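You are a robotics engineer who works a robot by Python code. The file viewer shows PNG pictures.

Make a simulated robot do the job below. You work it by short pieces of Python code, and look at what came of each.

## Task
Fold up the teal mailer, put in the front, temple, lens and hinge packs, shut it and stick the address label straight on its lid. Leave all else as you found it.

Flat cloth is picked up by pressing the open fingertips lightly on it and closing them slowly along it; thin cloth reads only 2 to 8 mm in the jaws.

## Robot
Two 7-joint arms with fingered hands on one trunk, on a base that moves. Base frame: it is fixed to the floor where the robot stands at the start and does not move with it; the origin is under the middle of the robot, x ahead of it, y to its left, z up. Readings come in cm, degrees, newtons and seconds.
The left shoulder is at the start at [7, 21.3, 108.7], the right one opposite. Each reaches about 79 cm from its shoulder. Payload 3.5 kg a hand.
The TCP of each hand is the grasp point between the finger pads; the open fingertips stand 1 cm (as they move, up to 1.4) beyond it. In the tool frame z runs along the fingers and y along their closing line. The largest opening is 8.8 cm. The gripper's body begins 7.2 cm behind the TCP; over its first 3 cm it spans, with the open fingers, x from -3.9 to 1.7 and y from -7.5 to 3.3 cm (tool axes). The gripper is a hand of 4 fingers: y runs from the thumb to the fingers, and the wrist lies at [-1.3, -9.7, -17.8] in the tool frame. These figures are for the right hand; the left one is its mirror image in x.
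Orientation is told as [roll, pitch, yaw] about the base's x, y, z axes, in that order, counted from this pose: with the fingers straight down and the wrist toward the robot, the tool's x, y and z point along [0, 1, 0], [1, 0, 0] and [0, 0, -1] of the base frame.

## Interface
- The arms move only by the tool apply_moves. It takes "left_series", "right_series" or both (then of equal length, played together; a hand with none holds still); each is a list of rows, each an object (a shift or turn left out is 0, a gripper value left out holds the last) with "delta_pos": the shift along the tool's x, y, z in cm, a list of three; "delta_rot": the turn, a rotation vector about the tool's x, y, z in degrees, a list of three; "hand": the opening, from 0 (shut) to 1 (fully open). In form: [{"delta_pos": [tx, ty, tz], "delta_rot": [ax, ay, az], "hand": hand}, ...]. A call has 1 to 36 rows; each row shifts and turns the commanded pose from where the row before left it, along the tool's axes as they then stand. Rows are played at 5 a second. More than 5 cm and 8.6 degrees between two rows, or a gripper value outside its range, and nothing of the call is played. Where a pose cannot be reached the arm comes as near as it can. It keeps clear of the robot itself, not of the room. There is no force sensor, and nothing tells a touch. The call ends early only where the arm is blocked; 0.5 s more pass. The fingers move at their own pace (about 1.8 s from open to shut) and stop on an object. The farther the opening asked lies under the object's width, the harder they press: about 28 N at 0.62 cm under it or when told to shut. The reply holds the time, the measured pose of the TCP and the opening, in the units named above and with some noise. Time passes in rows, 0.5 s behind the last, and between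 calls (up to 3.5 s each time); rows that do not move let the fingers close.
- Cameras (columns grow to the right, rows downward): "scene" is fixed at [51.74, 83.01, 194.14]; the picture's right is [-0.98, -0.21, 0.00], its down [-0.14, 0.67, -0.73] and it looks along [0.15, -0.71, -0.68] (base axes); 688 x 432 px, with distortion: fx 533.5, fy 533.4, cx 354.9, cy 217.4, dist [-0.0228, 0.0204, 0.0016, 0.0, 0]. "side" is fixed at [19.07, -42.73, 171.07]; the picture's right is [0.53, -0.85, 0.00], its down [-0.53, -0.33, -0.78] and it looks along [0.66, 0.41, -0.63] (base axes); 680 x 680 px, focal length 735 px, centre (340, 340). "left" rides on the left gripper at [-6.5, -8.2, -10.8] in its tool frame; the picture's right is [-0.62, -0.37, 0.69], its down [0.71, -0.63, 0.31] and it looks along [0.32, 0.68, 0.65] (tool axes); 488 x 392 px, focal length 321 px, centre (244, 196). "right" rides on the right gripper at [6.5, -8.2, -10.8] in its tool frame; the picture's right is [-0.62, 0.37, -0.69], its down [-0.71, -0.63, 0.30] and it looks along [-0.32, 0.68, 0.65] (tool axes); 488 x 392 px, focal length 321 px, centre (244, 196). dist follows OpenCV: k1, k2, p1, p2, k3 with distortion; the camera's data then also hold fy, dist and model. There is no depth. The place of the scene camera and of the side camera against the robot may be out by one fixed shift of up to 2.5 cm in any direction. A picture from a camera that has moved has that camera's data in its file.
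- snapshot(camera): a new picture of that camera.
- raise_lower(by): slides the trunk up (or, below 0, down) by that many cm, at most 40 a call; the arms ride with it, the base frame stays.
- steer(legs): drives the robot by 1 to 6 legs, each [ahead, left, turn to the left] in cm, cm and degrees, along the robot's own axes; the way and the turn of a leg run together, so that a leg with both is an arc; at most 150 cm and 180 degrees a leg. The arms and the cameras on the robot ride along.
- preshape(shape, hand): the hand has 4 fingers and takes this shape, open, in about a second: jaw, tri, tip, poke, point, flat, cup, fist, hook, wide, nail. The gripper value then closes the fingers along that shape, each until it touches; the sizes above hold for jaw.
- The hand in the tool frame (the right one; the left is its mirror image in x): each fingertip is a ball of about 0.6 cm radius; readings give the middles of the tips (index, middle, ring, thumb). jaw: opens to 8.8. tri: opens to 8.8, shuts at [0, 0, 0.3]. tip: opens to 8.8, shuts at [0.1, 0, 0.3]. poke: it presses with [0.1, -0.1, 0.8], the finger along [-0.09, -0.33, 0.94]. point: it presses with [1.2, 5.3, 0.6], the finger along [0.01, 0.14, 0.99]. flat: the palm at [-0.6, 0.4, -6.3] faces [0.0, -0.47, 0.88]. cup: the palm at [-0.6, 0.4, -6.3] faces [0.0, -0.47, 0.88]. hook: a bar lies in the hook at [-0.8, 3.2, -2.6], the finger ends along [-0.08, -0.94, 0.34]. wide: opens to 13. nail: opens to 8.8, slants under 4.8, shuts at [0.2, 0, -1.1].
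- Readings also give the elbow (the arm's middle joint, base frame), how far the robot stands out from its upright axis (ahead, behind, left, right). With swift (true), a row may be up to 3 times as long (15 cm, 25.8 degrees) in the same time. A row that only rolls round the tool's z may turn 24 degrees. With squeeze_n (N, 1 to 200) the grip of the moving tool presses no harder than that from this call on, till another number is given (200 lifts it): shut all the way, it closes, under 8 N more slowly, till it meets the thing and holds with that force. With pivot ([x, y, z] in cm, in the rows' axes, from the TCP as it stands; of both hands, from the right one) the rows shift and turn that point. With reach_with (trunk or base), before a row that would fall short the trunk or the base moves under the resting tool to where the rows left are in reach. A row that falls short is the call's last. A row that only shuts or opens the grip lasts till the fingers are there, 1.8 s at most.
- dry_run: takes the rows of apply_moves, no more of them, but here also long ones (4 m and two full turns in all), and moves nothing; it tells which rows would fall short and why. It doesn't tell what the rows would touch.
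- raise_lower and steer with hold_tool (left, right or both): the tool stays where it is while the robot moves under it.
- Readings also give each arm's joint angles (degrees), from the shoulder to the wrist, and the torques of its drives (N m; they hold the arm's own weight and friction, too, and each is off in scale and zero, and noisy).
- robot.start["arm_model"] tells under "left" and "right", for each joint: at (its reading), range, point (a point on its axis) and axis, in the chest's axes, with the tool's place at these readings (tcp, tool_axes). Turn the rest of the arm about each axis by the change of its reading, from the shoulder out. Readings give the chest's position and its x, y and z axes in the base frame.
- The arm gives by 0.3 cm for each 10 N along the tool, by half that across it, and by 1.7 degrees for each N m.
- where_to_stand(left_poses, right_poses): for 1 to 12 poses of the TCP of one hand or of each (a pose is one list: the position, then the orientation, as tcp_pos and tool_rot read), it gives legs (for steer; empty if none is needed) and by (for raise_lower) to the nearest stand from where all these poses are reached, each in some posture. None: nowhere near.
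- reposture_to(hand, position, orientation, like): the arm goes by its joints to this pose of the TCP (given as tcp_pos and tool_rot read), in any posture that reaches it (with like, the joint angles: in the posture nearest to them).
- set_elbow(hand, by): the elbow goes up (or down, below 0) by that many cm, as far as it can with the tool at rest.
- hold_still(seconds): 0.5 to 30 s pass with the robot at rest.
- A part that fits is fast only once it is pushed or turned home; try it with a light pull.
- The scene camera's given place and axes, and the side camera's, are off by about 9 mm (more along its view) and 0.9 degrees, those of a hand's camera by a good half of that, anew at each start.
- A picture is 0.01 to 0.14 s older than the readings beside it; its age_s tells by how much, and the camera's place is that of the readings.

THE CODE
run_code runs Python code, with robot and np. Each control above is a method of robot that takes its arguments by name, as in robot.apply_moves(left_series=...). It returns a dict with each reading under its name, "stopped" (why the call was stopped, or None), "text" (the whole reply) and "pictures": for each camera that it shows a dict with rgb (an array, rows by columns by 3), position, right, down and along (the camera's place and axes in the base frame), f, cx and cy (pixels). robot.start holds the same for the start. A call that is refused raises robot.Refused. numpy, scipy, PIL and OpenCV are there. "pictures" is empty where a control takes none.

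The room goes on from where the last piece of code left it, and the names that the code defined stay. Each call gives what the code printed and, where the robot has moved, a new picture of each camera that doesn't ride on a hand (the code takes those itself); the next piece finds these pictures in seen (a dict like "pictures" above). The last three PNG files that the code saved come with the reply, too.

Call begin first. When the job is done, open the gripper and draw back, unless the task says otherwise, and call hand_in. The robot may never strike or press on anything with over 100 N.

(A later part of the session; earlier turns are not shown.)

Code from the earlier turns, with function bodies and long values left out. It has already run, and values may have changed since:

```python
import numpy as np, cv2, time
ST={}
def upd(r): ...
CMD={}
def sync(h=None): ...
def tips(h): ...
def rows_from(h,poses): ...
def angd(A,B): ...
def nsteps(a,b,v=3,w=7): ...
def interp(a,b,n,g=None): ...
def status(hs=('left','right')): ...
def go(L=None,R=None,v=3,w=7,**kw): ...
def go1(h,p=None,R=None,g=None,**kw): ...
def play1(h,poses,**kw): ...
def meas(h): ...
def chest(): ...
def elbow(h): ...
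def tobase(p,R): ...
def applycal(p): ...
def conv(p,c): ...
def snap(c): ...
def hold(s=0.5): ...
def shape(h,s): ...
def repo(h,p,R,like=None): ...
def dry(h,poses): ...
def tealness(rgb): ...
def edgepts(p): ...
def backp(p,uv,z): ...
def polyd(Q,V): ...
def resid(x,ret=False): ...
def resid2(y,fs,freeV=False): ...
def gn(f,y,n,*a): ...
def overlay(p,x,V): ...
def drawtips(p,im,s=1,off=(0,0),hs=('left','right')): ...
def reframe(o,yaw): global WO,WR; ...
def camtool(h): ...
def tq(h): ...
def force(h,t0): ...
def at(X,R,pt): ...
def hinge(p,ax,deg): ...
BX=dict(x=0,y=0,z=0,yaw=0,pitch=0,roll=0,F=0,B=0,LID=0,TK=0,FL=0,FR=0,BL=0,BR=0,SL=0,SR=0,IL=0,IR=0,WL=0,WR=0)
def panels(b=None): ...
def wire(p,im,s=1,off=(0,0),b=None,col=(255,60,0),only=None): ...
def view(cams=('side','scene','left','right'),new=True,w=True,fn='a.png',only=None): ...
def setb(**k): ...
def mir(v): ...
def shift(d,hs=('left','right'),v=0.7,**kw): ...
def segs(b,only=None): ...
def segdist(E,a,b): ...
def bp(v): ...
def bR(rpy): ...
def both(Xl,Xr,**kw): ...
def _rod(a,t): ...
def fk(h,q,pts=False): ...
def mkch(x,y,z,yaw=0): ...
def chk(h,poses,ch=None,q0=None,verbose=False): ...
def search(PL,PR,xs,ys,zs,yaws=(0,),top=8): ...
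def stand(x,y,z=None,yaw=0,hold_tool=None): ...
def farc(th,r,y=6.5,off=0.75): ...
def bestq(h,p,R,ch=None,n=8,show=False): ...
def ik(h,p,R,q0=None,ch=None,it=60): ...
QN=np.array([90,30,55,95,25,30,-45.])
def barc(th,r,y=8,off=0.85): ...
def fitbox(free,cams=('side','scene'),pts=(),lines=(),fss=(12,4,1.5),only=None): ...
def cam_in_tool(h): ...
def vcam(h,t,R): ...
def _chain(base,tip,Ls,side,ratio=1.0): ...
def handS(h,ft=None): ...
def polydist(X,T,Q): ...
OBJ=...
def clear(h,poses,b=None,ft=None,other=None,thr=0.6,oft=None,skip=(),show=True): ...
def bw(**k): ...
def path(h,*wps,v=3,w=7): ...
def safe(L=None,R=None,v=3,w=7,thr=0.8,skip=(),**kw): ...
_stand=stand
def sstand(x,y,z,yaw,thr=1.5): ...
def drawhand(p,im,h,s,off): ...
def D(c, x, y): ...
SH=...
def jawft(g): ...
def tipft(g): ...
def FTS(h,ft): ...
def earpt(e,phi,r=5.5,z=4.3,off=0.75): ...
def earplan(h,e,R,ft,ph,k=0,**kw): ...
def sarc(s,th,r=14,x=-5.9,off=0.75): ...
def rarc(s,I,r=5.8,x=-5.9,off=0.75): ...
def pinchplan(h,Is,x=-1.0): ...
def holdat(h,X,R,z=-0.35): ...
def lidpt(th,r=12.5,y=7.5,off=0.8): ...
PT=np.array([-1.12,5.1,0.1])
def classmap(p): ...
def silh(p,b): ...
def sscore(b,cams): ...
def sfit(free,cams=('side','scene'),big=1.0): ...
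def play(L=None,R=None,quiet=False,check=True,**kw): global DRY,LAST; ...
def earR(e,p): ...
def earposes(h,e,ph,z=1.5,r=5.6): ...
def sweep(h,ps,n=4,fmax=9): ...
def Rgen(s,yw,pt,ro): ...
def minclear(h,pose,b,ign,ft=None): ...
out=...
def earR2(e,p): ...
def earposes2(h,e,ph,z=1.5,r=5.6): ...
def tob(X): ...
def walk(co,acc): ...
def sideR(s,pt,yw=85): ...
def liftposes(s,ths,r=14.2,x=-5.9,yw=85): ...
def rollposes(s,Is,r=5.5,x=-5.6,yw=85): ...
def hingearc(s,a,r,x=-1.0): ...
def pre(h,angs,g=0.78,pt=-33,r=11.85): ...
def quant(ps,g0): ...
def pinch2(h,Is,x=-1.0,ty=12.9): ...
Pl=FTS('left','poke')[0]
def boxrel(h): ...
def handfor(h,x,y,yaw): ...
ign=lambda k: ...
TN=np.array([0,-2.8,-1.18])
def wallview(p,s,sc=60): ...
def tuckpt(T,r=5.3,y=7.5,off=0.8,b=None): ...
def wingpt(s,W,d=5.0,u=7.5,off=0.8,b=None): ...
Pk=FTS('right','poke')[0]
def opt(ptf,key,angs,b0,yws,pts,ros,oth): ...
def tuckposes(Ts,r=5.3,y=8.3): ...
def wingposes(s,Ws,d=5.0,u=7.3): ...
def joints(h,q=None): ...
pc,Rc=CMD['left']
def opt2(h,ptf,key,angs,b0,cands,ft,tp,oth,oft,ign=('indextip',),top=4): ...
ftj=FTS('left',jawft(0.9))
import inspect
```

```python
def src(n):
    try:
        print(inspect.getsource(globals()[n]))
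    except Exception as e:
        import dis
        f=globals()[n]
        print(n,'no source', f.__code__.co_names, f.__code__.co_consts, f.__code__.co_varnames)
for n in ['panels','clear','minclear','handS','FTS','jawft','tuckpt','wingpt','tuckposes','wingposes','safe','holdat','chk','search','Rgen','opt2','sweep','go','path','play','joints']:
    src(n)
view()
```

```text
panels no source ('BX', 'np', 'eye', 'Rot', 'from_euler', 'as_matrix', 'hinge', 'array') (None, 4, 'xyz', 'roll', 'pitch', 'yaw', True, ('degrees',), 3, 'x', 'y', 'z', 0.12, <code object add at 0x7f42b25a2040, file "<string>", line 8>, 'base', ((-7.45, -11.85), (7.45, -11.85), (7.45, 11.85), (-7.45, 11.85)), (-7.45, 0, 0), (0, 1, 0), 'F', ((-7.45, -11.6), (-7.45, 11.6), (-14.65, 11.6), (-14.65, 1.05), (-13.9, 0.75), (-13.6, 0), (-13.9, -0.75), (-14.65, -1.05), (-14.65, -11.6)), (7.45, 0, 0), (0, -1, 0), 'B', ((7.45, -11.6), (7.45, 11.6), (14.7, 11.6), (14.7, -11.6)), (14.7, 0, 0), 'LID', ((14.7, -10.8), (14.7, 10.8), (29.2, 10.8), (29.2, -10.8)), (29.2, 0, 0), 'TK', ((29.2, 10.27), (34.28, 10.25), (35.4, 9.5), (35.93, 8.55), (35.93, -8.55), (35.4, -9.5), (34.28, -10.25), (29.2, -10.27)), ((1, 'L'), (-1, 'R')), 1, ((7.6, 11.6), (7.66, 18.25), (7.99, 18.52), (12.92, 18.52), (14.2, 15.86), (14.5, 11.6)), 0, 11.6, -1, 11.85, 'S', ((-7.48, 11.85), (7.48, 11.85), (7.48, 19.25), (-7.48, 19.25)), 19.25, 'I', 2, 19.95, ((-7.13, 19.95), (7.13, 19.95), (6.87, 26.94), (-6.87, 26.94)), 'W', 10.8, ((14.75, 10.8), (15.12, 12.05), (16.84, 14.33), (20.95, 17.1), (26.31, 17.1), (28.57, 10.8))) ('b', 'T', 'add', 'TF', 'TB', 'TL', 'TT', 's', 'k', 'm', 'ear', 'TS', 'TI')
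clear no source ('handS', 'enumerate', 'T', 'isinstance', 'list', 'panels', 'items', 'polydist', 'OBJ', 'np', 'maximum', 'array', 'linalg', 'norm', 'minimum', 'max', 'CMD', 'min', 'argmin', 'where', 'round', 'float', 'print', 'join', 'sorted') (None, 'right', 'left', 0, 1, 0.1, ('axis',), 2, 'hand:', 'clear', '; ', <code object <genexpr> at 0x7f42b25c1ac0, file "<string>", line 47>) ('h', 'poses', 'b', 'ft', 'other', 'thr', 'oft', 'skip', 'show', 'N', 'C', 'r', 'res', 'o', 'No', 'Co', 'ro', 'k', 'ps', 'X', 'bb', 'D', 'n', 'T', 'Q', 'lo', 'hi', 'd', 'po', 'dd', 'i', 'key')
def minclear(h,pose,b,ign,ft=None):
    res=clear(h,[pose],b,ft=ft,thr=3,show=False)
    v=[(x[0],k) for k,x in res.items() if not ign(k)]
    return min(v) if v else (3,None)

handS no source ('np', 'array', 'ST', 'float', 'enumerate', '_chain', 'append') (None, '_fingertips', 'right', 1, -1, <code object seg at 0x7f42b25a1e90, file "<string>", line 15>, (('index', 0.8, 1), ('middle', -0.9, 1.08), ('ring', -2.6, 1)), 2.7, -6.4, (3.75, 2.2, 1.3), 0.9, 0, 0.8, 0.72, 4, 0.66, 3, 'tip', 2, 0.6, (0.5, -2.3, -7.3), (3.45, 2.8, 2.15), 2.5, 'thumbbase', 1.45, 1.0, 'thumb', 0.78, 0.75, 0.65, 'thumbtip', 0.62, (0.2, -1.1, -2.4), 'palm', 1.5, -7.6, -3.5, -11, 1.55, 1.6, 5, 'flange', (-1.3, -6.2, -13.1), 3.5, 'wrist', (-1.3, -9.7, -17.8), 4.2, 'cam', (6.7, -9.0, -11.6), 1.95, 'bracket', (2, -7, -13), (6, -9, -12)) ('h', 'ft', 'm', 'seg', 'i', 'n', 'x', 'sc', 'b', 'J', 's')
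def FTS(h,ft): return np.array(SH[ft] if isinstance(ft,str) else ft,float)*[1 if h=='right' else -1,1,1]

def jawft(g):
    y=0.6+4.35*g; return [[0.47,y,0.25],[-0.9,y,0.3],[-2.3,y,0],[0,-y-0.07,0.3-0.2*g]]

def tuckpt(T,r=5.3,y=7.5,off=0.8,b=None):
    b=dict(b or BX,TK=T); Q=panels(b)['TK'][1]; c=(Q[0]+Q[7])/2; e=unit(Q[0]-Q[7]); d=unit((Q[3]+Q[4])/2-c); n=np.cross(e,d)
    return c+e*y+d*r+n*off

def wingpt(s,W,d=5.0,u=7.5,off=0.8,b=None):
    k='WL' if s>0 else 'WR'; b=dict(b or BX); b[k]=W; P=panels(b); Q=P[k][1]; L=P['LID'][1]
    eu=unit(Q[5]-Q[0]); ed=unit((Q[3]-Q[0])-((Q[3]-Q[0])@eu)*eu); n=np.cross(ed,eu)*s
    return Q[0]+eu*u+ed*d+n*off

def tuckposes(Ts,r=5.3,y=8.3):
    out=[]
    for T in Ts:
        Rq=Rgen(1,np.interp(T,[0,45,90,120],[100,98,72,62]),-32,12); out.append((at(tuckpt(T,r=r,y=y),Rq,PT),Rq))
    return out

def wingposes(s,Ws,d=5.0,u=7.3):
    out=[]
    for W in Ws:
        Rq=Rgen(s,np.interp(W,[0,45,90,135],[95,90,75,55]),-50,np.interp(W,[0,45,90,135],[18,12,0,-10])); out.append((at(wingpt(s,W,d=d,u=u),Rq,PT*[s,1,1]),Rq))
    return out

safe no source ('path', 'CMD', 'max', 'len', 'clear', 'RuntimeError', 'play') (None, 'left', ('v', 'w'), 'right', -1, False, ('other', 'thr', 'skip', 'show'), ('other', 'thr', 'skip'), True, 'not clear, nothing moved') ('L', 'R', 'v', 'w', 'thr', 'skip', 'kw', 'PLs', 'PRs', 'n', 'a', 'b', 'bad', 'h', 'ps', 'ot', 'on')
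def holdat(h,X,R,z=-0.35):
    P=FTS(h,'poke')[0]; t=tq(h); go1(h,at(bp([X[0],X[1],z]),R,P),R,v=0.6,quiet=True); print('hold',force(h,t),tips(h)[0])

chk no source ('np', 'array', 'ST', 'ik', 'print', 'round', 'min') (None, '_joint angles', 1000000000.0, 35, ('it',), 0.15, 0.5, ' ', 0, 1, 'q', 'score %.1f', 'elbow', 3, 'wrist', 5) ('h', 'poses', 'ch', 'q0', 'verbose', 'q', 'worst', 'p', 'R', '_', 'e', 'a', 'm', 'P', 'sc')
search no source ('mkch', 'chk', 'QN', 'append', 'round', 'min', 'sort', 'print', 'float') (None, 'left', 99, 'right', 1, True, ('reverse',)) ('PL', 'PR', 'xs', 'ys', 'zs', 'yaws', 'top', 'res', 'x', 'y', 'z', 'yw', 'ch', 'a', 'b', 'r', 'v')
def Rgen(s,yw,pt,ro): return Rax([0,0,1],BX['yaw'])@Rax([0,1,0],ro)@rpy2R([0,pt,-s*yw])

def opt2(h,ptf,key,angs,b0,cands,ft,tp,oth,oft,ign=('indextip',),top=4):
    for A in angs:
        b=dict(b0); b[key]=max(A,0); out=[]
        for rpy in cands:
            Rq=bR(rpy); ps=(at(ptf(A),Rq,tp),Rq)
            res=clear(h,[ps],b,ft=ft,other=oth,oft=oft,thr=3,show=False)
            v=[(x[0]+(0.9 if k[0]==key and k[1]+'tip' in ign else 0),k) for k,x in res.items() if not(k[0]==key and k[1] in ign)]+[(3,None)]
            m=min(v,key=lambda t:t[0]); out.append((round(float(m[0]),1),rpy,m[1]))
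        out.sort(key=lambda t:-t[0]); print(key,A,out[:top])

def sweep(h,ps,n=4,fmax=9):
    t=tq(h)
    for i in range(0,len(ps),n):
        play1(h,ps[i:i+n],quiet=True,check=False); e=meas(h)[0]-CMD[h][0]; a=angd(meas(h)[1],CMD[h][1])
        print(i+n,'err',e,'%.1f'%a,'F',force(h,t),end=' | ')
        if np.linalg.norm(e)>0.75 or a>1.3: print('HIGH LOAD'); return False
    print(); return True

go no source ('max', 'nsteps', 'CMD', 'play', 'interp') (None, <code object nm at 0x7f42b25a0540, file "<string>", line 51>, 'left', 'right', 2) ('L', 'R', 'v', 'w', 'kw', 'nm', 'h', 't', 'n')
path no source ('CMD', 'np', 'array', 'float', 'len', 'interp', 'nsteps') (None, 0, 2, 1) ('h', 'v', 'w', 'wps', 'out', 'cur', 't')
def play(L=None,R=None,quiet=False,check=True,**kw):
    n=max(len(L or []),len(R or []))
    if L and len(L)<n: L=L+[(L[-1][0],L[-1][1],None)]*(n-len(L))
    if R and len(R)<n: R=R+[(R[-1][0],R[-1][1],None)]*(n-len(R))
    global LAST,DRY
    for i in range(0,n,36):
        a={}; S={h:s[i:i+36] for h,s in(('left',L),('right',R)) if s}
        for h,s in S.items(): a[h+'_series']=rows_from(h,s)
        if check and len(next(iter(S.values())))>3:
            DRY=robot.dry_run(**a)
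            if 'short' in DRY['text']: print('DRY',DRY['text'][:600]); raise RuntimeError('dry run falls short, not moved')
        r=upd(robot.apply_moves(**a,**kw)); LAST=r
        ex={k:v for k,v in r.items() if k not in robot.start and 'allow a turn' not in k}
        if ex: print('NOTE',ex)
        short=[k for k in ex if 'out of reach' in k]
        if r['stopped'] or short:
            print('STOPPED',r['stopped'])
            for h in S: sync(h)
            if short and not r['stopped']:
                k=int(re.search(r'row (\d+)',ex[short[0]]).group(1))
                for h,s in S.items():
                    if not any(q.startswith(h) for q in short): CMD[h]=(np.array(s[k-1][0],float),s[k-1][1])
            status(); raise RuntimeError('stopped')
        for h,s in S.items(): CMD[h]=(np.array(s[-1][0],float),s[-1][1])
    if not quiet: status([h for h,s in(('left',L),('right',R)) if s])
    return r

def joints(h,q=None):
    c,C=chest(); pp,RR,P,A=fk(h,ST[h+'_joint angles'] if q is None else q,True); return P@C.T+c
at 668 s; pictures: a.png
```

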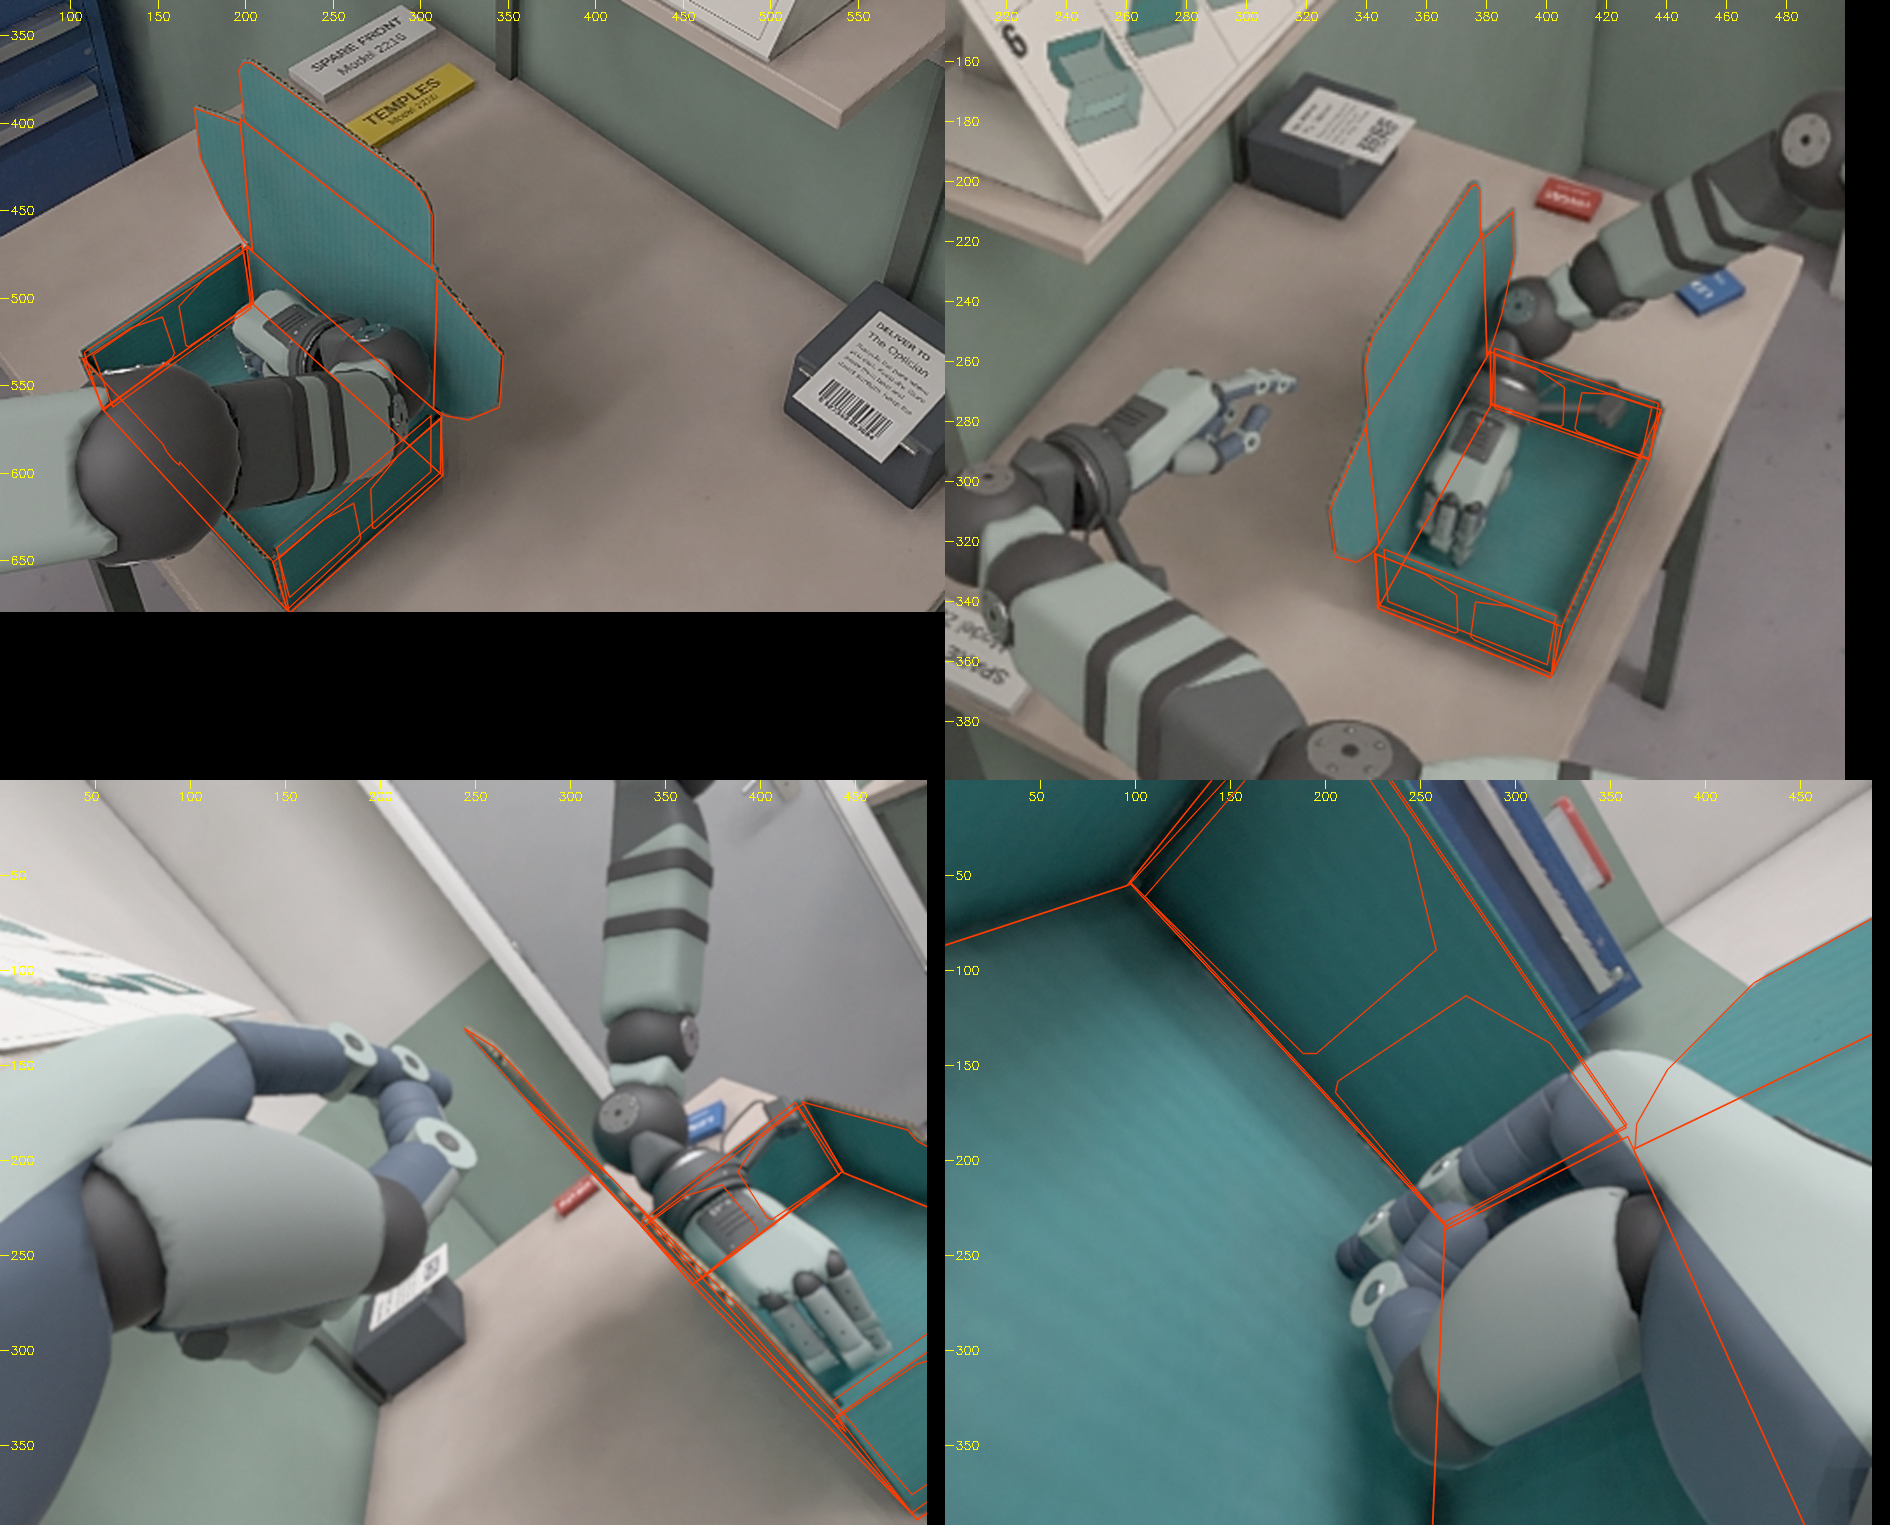

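```python
import time
G=0.9
MF=FTS('left',jawft(G))[1]
def tkposes(Ts,y=-4,r=5.4,b=None):
    out=[]
    for T in Ts:
        Rq=bR([0,np.interp(T,[0,30,60,90,120,130],[20,20,5,-10,-25,-28]),0]); out.append((at(tuckpt(T,r=r,y=y,b=b),Rq,MF),Rq))
    return out
PLt=tkposes([-10,0,30,60,90,120])
HR13=Rgen(-1,90,-13,0); HR19=Rgen(-1,90,-19,0)
PRt=[(at(bp([3.1,5.6,0.3]),R_,Pk),R_) for R_ in (HR13,HR19)]
print(chest()); print(chk('left',PLt,verbose=True)); print(chk('right',PRt,verbose=True))
search(PLt,PRt,[-60,-55,-50,-45],[0,7,14,21],[39,45,51,57],[-5,5],top=10)
for h in ('left','right'): print([np.round(j['range']) for j in robot.start['arm_model'][h]['joints']] if 'joints' in robot.start['arm_model'][h] else robot.start['arm_model'][h])
```

```text
(array([-55.08,  21.18,  38.9 ]), array([[ 1.  ,  0.09,  0.  ],
       [-0.09,  1.  ,  0.  ],
       [-0.  , -0.  ,  1.  ]]))
  l [-1.4 -0.6 28.4] q [124. -22.   9.  35.   0. -69.  46.] score -30.7 elbow [-23.  28.  52.] wrist [ 3. 15. 52.]
  l [-2.3 -0.6 28.7] q [127. -22.  12.  39.   3. -68.  44.] score -30.3 elbow [-24.  28.  53.] wrist [ 2. 14. 53.]
  l [-5.1 -0.7 28.6] q [133. -22.  25.  48.  21. -63.  32.] score -28.2 elbow [-26.  28.  55.] wrist [-2. 12. 54.]
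  l [-7.8 -0.9 25.9] q [131. -22.  56.  59.  63. -27.  12.] score -21.8 elbow [-27.  27.  55.] wrist [-10.   7.  49.]
  l [-9.1 -0.9 22.2] q [123. -22.  67.  69.  77.   4.  20.] score -22.5 elbow [-25.  27.  52.] wrist [-15.   6.  42.]
  l [-8.7 -0.9 18.2] q [111. -22.  63.  72.  83.  26.  34.] score -32.0 elbow [-23.  26.  47.] wrist [-15.   8.  34.]
-32.04514164795816
  r [-5.   9.6  0.3] q [  87.   22.   39.   65.  -10.  -45. -107.] score 45.1 elbow [-23. -12.  35.] wrist [-3. -4. 16.]
  r [-5.   9.5  0.3] q [  82.   24.   45.   61.  -11.  -50. -109.] score 47.5 elbow [-24. -13.  33.] wrist [-3. -5. 14.]
45.11290495357782
[1.8, 1.8, 20.1, -60.0, 7.0, 39.0, -5.0]
[1.0, 1.0, 19.9, -55.0, 0.0, 39.0, -5.0]
[-1.2, -1.2, 35.8, -55.0, 0.0, 39.0, 5.0]
[-1.5, 9.0, -1.5, -60.0, 0.0, 39.0, -5.0]
[-1.6, -1.6, 9.2, -60.0, 0.0, 45.0, 5.0]
[-3.4, -3.4, 28.7, -60.0, 0.0, 39.0, 5.0]
[-3.5, 1.3, -3.5, -60.0, 7.0, 45.0, -5.0]
[-3.6, -3.6, 30.8, -55.0, 0.0, 45.0, 5.0]
[-4.2, -4.2, 12.4, -55.0, 0.0, 45.0, -5.0]
[-4.5, -4.5, 17.8, -55.0, 0.0, 51.0, 5.0]
{'at': [153.89, -1.73, 34.59, 87.97, 34.3, -28.47, 0.68], 'range': [[-66.0, 170.0], [-23.0, 147.0], [-147.0, 147.0], [2.0, 144.0], [-84.0, 84.0], [-115.0, 115.0], [-172.0, 172.0]], 'point': [[6.72, 14.67, 0.02], [6.72, 21.42, 0.01], [10.6, 21.17, 7.96], [21.76, 18.92, 25.44], [39.51, 6.3, 20.47], [46.1, 6.25, 17.5], [49.43, 6.25, 13.12]], 'axis': [[0.0, -1.0, 0.0012], [-0.899, 0.0005, 0.4378], [-0.4376, 0.0291, -0.8987], [0.5213, 0.8226, -0.2272], [0.4115, -0.009, 0.9114], [-0.0093, -0.9999, -0.0057], [-0.605, 0.0011, 0.7962]], 'slides': [False, False, False, False, False, False, False], 'tcp': [55.86, 4.97, -0.25], 'tool_axes': [[-0.0001, 1.0, -0.0014], [1.0, 0.0001, 0.004], [0.004, -0.0014, -1.0]]}
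{'at': [169.91, 51.48, 47.24, 113.15, 73.57, -20.3, -35.1], 'range': [[-66.0, 170.0], [-23.0, 147.0], [-147.0, 147.0], [2.0, 144.0], [-84.0, 84.0], [-115.0, 115.0], [-172.0, 172.0]], 'point': [[6.72, -14.41, 0.05], [6.72, -21.15, 0.06], [7.67, -28.07, 5.5], [12.12, -42.9, 19.49], [27.98, -28.31, 25.41], [33.72, -29.76, 21.25], [37.05, -29.77, 16.87]], 'axis': [[0.0, -1.0, 0.0012], [0.985, -0.0002, -0.1726], [0.1075, -0.7816, 0.6144], [-0.6315, 0.4236, 0.6494], [-0.4007, 0.5387, -0.7411], [-0.4581, -0.8183, -0.3472], [0.6051, -0.001, -0.7961]], 'slides': [False, False, False, False, False, False, False], 'tcp': [43.48, -28.52, 3.51], 'tool_axes': [[0.0003, 1.0, -0.001], [1.0, -0.0003, 0.0042], [0.0042, -0.001, -1.0]]}
at 668 s; pictures: none, as the robot has not moved
```

```python
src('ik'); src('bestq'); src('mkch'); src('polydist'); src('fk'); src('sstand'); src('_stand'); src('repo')
N,C,r=handS('left',jawft(0.9)); print(len(N), sorted(set(N)))
print(joints('right')); print(joints('left')); print(QN); print(SH.keys()); print(SH['point'],SH['poke'])
```

```text
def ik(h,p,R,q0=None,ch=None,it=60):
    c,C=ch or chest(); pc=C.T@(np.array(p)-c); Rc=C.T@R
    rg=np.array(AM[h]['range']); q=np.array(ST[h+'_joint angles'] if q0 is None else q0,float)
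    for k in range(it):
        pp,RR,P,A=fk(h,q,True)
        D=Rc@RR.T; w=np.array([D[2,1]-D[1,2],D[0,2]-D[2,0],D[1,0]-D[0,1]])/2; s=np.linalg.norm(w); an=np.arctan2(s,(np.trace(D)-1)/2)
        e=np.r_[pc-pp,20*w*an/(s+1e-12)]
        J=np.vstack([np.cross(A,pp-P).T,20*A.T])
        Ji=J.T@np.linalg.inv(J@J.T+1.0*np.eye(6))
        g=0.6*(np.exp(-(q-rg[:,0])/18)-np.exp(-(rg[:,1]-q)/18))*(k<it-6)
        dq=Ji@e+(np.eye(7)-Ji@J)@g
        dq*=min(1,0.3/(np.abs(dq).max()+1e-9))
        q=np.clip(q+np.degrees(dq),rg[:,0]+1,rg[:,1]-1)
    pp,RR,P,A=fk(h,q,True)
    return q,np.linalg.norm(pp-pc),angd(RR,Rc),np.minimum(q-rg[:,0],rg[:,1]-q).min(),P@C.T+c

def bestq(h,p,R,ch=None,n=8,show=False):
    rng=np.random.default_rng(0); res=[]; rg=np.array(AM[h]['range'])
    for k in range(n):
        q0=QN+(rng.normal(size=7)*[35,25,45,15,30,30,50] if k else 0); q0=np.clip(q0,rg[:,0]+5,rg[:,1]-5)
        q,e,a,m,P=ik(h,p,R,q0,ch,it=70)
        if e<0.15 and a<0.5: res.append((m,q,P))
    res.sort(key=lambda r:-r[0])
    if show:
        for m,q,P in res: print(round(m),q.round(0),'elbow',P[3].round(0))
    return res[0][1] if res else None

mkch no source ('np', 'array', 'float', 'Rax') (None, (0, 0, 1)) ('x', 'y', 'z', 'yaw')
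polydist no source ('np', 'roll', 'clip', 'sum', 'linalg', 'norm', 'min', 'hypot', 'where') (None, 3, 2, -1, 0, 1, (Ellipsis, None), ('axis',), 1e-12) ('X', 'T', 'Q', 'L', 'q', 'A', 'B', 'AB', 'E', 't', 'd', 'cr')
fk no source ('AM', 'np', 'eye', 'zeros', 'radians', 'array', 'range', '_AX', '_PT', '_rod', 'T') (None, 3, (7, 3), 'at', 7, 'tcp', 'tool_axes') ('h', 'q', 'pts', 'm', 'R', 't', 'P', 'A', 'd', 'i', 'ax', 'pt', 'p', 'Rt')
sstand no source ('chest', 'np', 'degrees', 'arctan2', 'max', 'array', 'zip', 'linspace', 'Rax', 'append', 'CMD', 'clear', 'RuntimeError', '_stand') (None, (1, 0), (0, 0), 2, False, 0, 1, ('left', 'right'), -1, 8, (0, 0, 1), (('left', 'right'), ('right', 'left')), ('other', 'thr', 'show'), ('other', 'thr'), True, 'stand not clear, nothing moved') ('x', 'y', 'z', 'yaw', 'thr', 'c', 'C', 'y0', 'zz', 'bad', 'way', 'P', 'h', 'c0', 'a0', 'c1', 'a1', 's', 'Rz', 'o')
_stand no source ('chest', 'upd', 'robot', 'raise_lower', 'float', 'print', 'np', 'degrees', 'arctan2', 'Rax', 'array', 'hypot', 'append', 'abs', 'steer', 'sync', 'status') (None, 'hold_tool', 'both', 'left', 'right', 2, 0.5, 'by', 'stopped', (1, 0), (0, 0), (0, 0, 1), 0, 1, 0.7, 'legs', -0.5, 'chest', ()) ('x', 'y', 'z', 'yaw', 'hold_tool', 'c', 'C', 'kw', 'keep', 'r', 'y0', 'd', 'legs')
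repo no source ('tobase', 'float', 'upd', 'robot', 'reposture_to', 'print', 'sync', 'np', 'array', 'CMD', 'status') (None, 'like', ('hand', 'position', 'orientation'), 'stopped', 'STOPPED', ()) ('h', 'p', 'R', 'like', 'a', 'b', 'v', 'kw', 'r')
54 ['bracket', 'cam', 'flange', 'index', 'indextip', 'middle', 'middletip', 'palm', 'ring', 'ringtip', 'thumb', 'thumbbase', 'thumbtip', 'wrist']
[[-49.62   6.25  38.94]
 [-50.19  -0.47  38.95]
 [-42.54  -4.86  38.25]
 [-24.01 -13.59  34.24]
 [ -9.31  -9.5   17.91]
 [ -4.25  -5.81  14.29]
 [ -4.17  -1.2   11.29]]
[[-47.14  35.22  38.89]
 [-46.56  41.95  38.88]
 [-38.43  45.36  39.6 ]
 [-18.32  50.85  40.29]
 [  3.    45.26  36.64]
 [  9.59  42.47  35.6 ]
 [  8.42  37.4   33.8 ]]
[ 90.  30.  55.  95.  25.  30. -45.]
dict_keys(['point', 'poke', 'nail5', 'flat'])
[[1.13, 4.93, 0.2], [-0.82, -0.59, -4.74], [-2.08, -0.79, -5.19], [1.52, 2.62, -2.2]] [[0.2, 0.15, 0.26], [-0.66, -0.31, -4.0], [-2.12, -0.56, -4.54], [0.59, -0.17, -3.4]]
at 668 s; pictures: none, as the robot has not moved
```

```python
def armS(P):
    C=[];r=[];N=[]
    for s in np.linspace(0,1,6): C.append(P[1]+(P[3]-P[1])*s); r.append(5.2); N.append('upper')
    for s in np.linspace(0,1,7): C.append(P[3]+(P[4]-P[3])*s); r.append(4.8-1.2*s); N.append('fore')
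    C.append((P[4]+P[5])/2); r.append(3.3); N.append('wr')
    return N,np.array(C),np.array(r)
_HS={}
def allS(h,pose,ft,P=None):
    key=(h,ft if isinstance(ft,str) else np.round(ft,2).tobytes())
    if key not in _HS: _HS[key]=handS(h,ft)
    N,C,r=_HS[key]; X=C@pose[1].T+pose[0]; N=list(N); r=np.array(r)
    if P is not None:
        n2,C2,r2=armS(P); N=N+n2; X=np.vstack([X,C2]); r=np.r_[r,r2]
    return N,X,r
def gaps(S,b,O=None,objs=True,pan=None):
    N,X,r=S; out={}; N=np.array(N)
    for k,(T,Q) in (pan or panels(b)).items():
        if k in ('FL','FR','BL','BR'): continue
        out[k]=polydist(X,T,Q)-r-0.1
    if objs:
        for k,(lo,hi) in OBJ.items():
            out[k]=np.linalg.norm(np.maximum(np.maximum(np.array(lo)-X,X-np.array(hi)),0),axis=1)-r
    if O is not None:
        out['other']=(np.linalg.norm(X[:,None]-O[1][None],axis=2)-O[2][None]).min(1)-r
    return N,out
def mingap(S,b,O=None,ign=lambda k,n:False,bonus=lambda k,n:0,pan=None):
    N,out=gaps(S,b,O,pan=pan); best=(9,None)
    for k,d in out.items():
        for i in np.argsort(d)[:14]:
            if d[i]>best[0]: break
            if ign(k,N[i]): continue
            v=d[i]+bonus(k,N[i])
            if v<best[0]: best=(round(float(v),2),(k,str(N[i])))
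    return best
import dis
P_=panels(); print(type(P_['LID']),len(P_['LID']),P_['LID'][0].shape,P_['LID'][1].shape)
S=allS('right',CMD['right'],'poke',joints('right'))
N,out=gaps(S,BX)
for k,d in out.items(): print(k,round(d.min(),2),N[d.argmin()],end='; ')
print(); clear('right',[CMD['right']],ft='poke',thr=1.5)
```

```text
<class 'tuple'> 2 (4, 4) (4, 3)
Traceback (most recent call last):
  File "code137", line 37, in <module>
    S=allS('right',CMD['right'],'poke',joints('right'))
  File "code137", line 10, in allS
    if key not in _HS: _HS[key]=handS(h,ft)
                                ~~~~~^^^^^^
ValueError: could not convert string to float: 'poke'
at 668 s; pictures: none, as the robot has not moved
```

```python
def allS(h,pose,ft,P=None):
    if ft is None: N,C,r=handS(h,None)
    else:
        f=FTS(h,ft); key=(h,np.round(f,2).tobytes())
        if key not in _HS: _HS[key]=handS(h,f)
        N,C,r=_HS[key]
    X=C@pose[1].T+pose[0]; N=list(N); r=np.array(r)
    if P is not None:
        n2,C2,r2=armS(P); N=N+n2; X=np.vstack([X,C2]); r=np.r_[r,r2]
    return N,X,r
for ft in ('poke',None):
    S=allS('right',CMD['right'],ft,joints('right'))
    N,out=gaps(S,BX)
    for k,d in out.items(): print(k,round(d.min(),2),N[d.argmin()],end='; ')
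    print()
clear('right',[CMD['right']],thr=1.5)
S=allS('left',CMD['left'],'point');S2=allS('left',CMD['left'],None); print(np.abs(S[1]-S2[1]).max())
```

```text
base -0.35 indextip; F 1.47 cam; B 0.81 palm; LID 0.32 wrist; TK 5.36 wrist; SL 4.92 middle; IL 4.22 middle; WL 5.14 ring; SR 2.05 wrist; IR 1.9 wrist; WR 0.36 wrist; table -0.6 indextip; shelf 27.54 wrist; disp 28.06 wrist; temples 23.04 ring; front 30.57 ring; lens 19.72 wrist; hinge 25.97 wrist; wall 37.96 wrist; 
base -0.31 indextip; F 1.47 cam; B 0.81 palm; LID 0.32 wrist; TK 5.36 wrist; SL 4.86 middle; IL 4.16 middle; WL 5.14 ring; SR 2.05 wrist; IR 1.9 wrist; WR 0.36 wrist; table -0.6 indextip; shelf 27.54 wrist; disp 28.06 wrist; temples 23.14 ring; front 30.66 ring; lens 19.72 wrist; hinge 25.97 wrist; wall 37.96 wrist; 
right B-flange 1.4@0; B-palm 0.8@0; B-ring 1.2@0; F-cam 1.5@0; LID-flange 0.6@0; LID-palm 0.8@0; LID-ring 1.3@0; LID-wrist 0.3@0; WR-wrist 0.4@0; base-index 0.1@0; base-indextip -0.3@0; base-middle 1.4@0; base-thumb 0.1@0; base-thumbbase 1.5@0; table-index 0.3@0; table-indextip -0.9@0; table-thumb 0.3@0
0.3518072889426307
at 668 s; pictures: none, as the robot has not moved
```

```python
def ikm(h,pose,ch,q0):
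    q,e,a,m,P=ik(h,pose[0],pose[1],q0,ch,it=30); return q,(m if e<0.15 and a<0.5 else -10*e-a),P
def holdS(ch,pt=-13,xy=(3.1,5.6),b=None):
    Rq=Rgen(-1,90,pt,0); ps=(at(bp([xy[0],xy[1],0.5]),Rq,Pk),Rq); q,m,P=ikm('right',ps,ch,ST['right_joint angles']); return allS('right',ps,'poke',P),m
def scan(h,ptf,key,angs,b0,cands,ft,tp,Of,ch,tipn,top=4,q0=None):
    R_={}
    for A in angs:
        b=dict(b0); b[key]=max(A,0); pan=panels(b); out=[]; O=Of(A); X=ptf(A)
        for rpy in cands:
            Rq=bR(rpy); ps=(at(X,Rq,tp),Rq)
            g=mingap(allS(h,ps,ft),b,O,ign=lambda k,n:k==key and n in [t+'tip' for t in tipn],bonus=lambda k,n:0.9 if (k==key and n in tipn) else 0,pan=pan)
            out.append((g[0],rpy,g[1],ps))
        out.sort(key=lambda t:-t[0]); res=[]
        for g,rpy,k,ps in out[:60]:
            if g<0.3: break
            q,m,P=ikm(h,ps,ch,QN if q0 is None else q0)
            if m<3: continue
            g2=mingap(allS(h,ps,ft,P),b,O,ign=lambda k,n:n not in('fore','upper','wr'),pan=pan)
            res.append((round(min(g,g2[0],m/15),2),rpy,round(m),k if g<g2[0] else g2[1]))
        res.sort(key=lambda t:-t[0]); R_[A]=res; print(key,A,res[:top])
    return R_
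ch=mkch(-55,14,42,-5)
O13,m=holdS(ch,-13); O19,m2=holdS(ch,-19); print(m,m2)
cands=[(ro,pt,yw) for ro in(-30,-15,0,15,30) for pt in(-45,-30,-15,0,15,30) for yw in(-105,-90,-75,-60,-45,-30)]
t0=time.time()
b0=dict(BX,LID=-2)
for y in (-2,):
    print('point',y); scan('left',lambda T:tuckpt(T,r=5.4,y=y,b=b0),'TK',[0,30,60,90,120],b0,cands,'point',PT,lambda T:O13 if T<90 else O19,ch,['index'])
    print('jaw',y); scan('left',lambda T:tuckpt(T,r=5.4,y=y,b=b0),'TK',[0,30,60,90,120],b0,cands,jawft(0.9),FTS('left',jawft(0.9))[0],lambda T:O13 if T<90 else O19,ch,['index','middle','ring'])
print(time.time()-t0)
```

```text
36.04371957217363 37.821418984338976
point -2
TK 0 [(1.11, (-30, 30, -45), 19, ('TK', 'thumbtip')), (1.1, (0, 15, -30), 19, ('TK', 'thumbtip')), (0.99, (0, 15, -45), 22, ('TK', 'thumbtip')), (np.float64(0.94), (-15, 30, -30), 14, ('TK', 'thumbtip'))]
TK 30 [(np.float64(1.55), (-30, 30, -45), 23, ('TK', 'thumbtip')), (np.float64(1.5), (-15, -15, -105), 23, ('TK', 'thumbtip')), (np.float64(1.49), (-15, 15, -75), 22, ('TK', 'thumb')), (np.float64(1.47), (-30, 15, -75), 22, ('TK', 'thumb'))]
TK 60 [(np.float64(2.1), (-15, 15, -60), 31, ('TK', 'index')), (2.1, (-15, 15, -45), 34, ('TK', 'index')), (2.08, (-30, 30, -30), 33, ('TK', 'index')), (2.06, (-30, 15, -60), 35, ('TK', 'thumb'))]
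TK 90 [(2.12, (0, 0, -45), 37, ('TK', 'index')), (2.08, (0, 0, -60), 41, ('TK', 'thumb')), (2.08, (15, 0, -60), 36, ('TK', 'index')), (2.06, (-15, 15, -60), 33, ('TK', 'index'))]
TK 120 [(2.11, (30, 0, -75), 33, ('TK', 'index')), (2.11, (30, 15, -105), 35, ('TK', 'index')), (2.09, (15, 0, -75), 41, ('TK', 'index')), (2.09, (30, 15, -90), 32, ('TK', 'index'))]
jaw -2
TK 0 [(1.72, (-30, 15, -45), 33, ('TK', 'index')), (1.7, (-30, 15, -30), 37, ('TK', 'index')), (np.float64(1.68), (-30, 15, -60), 25, ('TK', 'index')), (1.56, (-15, 15, -30), 27, ('TK', 'index'))]
TK 30 [(2.13, (-30, 15, -45), 37, ('TK', 'index')), (2.12, (-30, 15, -30), 40, ('TK', 'index')), (2.01, (-30, 0, -45), 48, ('TK', 'index')), (np.float64(2.0), (-30, 15, -60), 30, ('TK', 'index'))]
TK 60 [(2.2, (-15, 0, -45), 43, ('TK', 'index')), (2.2, (-15, 0, -30), 38, ('TK', 'index')), (2.18, (-30, 0, -45), 46, ('TK', 'middle')), (np.float64(2.16), (-15, 15, -45), 32, ('TK', 'index'))]
TK 90 [(2.17, (0, 0, -45), 36, ('TK', 'middle')), (np.float64(2.16), (0, -15, -60), 32, ('TK', 'index')), (2.16, (0, 0, -60), 41, ('TK', 'thumbtip')), (2.12, (15, 0, -60), 34, ('TK', 'index'))]
TK 120 [(2.17, (30, -45, -75), 34, ('TK', 'index')), (1.99, (15, -45, -60), 32, ('TK', 'ring')), (1.94, (15, -15, -45), 29, ('TK', 'middle')), (1.93, (30, 15, -90), 31, ('TK', 'middle'))]
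24.39674735069275
at 668 s; pictures: none, as the robot has not moved
```

```python
p,Rr=CMD['right']
go1('right',p+[0,0,2.2],Rr,v=0.6)
_stand(-55,14,42,-5,hold_tool='both')
print(joints('right')[3:6]); print(joints('left')[3:6])
view(); sfit(['x','y','yaw','LID','TK'])
```

```text
R pos [-5.17  8.83  1.78] rpy [  0.2 -19.2  89.3] err [ 0.14 -0.18 -0.1 ] 0.3deg w 0.02 q [  88.   26.   36.   69.  -21.  -44. -101.]
chest [-54.75  14.29  41.9 ]
L pos [ 4.18 25.01 26.44] rpy [-14.2 -32.8 -90.9] err [0. 0. 0.] 0.0deg w 0.0 q [ 92.  32.  66.  42.  -4. -86. -87.]
R pos [-5.19  8.92  1.91] rpy [  0.1 -19.2  89.4] err [0. 0. 0.] 0.0deg w 0.02 q [ 83.  17.  38.  64. -21. -38. -99.]
[[-22.3  -16.52  35.94]
 [ -8.57 -10.2   19.48]
 [ -4.12  -5.9   15.73]]
[[-18.76  46.21  41.48]
 [  3.    44.19  36.86]
 [  9.91  42.48  35.57]]
{'x': -8.05, 'y': 3.79, 'yaw': 2.5, 'LID': -1.1, 'TK': 1.8}
at 673 s; pictures: scene, side, a.png
```

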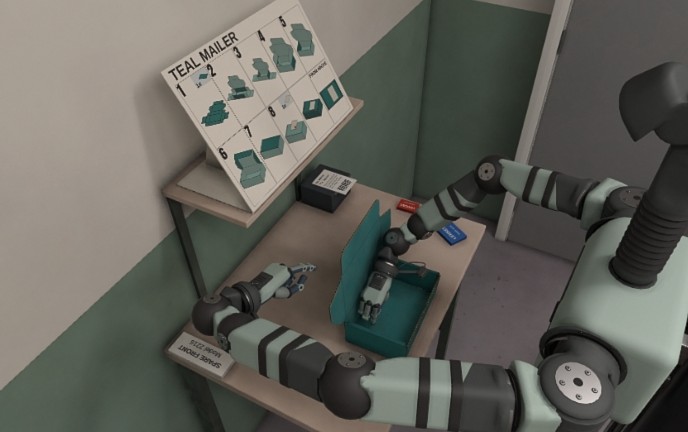

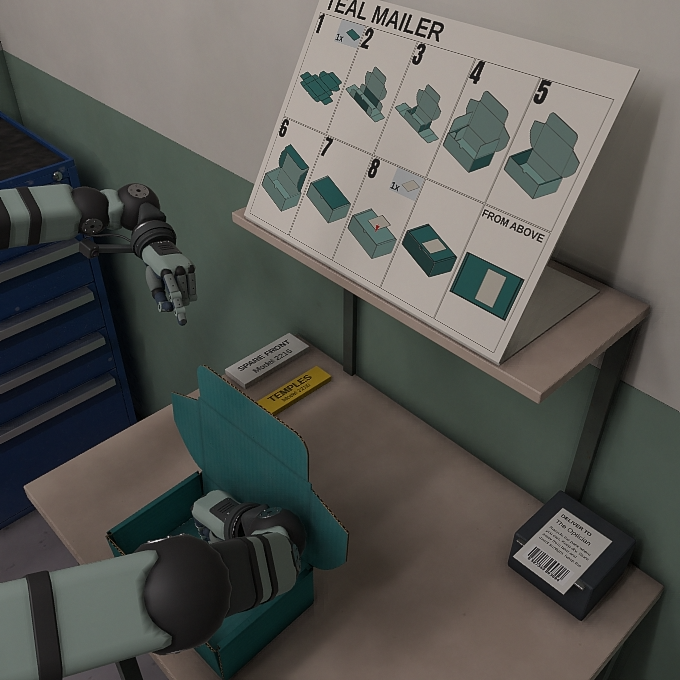

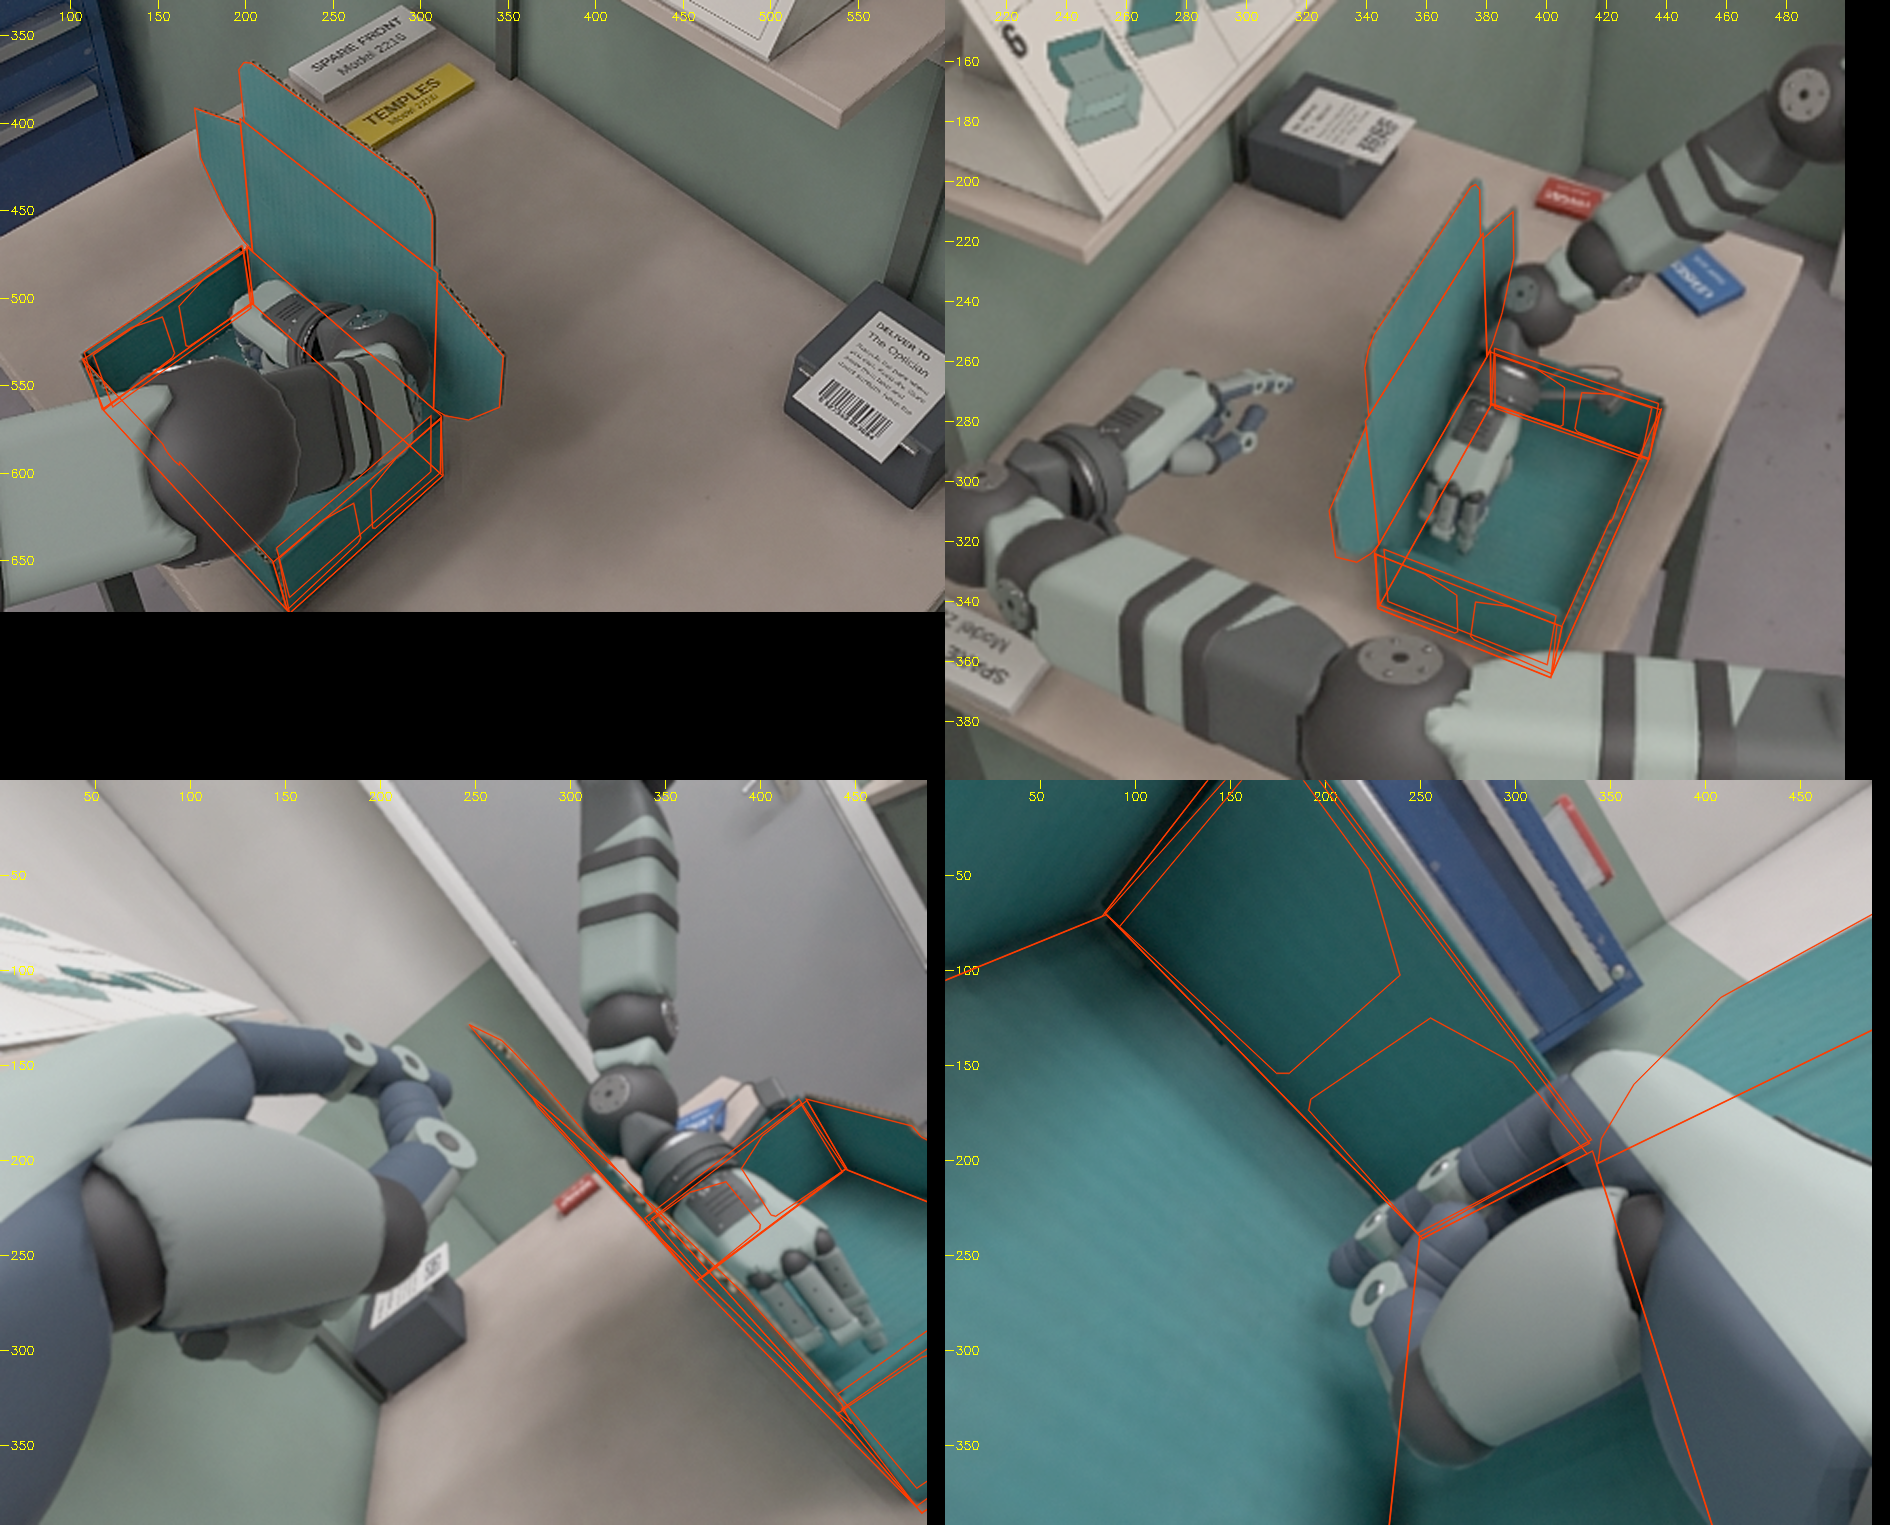

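```python
setb(x=-8.05,y=3.9,yaw=2.4,LID=-1.1,TK=1)
shape('left','jaw')
IFl=FTS('left',jawft(0.9))[0]
def tkR(T):
    Ts=[0,30,60,90,120,135]
    return bR([np.interp(T,Ts,[-30,-30,-15,0,15,20]),np.interp(T,Ts,[15,15,5,0,-15,-20]),-45])
def tkp(T,y=-2,r=5.4,b=None): 
    Rq=tkR(T); return (at(tuckpt(T,r=r,y=y,b=b),Rq,IFl),Rq)
p,Rr=CMD['left']
e=tkp(-22)
wps=[(p+[0,0,9],Rr,0.9),(e[0]+[0,0,6],e[1],0.9),(e[0],e[1],0.9)]
ps=path('left',*wps,v=3,w=7)
print(chk('left',[x[:2] for x in ps[::3]]+[tkp(T) for T in (0,30,60,90,120)],verbose=True))
clear('left',ps,ft=jawft(0.9),thr=1.5)
```

```text
l [ 4.2 25.  29.4] q [ 95.  32.  66.  44.  -3. -86. -85.] score 29.1 elbow [-19.  46.  43.] wrist [10. 42. 38.]
  l [ 3.8 23.1 35.2] q [105.  34.  63.  52.  -2. -80. -74.] score 35.5 elbow [-20.  47.  47.] wrist [ 9. 40. 45.]
  l [ 2.8 17.3 34.6] q [114.  30.  56.  65.   7. -61. -61.] score 52.9 elbow [-20.  46.  51.] wrist [ 6. 33. 47.]
  l [ 1.8 11.5 33.9] q [119.  20.  54.  67.  17. -52. -44.] score 43.2 elbow [-20.  41.  54.] wrist [ 4. 25. 49.]
  l [ 0.8  5.7 33.2] q [121.   5.  49.  60.  21. -53. -23.] score 28.2 elbow [-20.  33.  55.] wrist [ 3. 17. 50.]
  l [-1.1  5.7 28. ] q [117.   9.  52.  70.  24. -42. -26.] score 32.0 elbow [-19.  35.  54.] wrist [ 2. 17. 45.]
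  l [-4.   5.5 27.9] q [118.  13.  57.  79.  28. -36. -26.] score 35.7 elbow [-19.  37.  54.] wrist [-1. 17. 45.]
  l [-6.4  5.5 25.7] q [120.  16.  63.  97.  35. -10. -33.] score 39.4 elbow [-20.  39.  55.] wrist [-8. 15. 43.]
  l [-7.7  5.4 22.9] q [119.  12.  64. 106.  43.   9. -32.] score 34.6 elbow [-20.  36.  55.] wrist [-14.  13.  41.]
  l [-7.6  5.3 19. ] q [111.   6.  64. 115.  53.  44. -27.] score 28.7 elbow [-18.  33.  51.] wrist [-20.  12.  33.]
28.152856107773207
left TK-ringtip 1.3@14
at 674 s; pictures: scene, side
```

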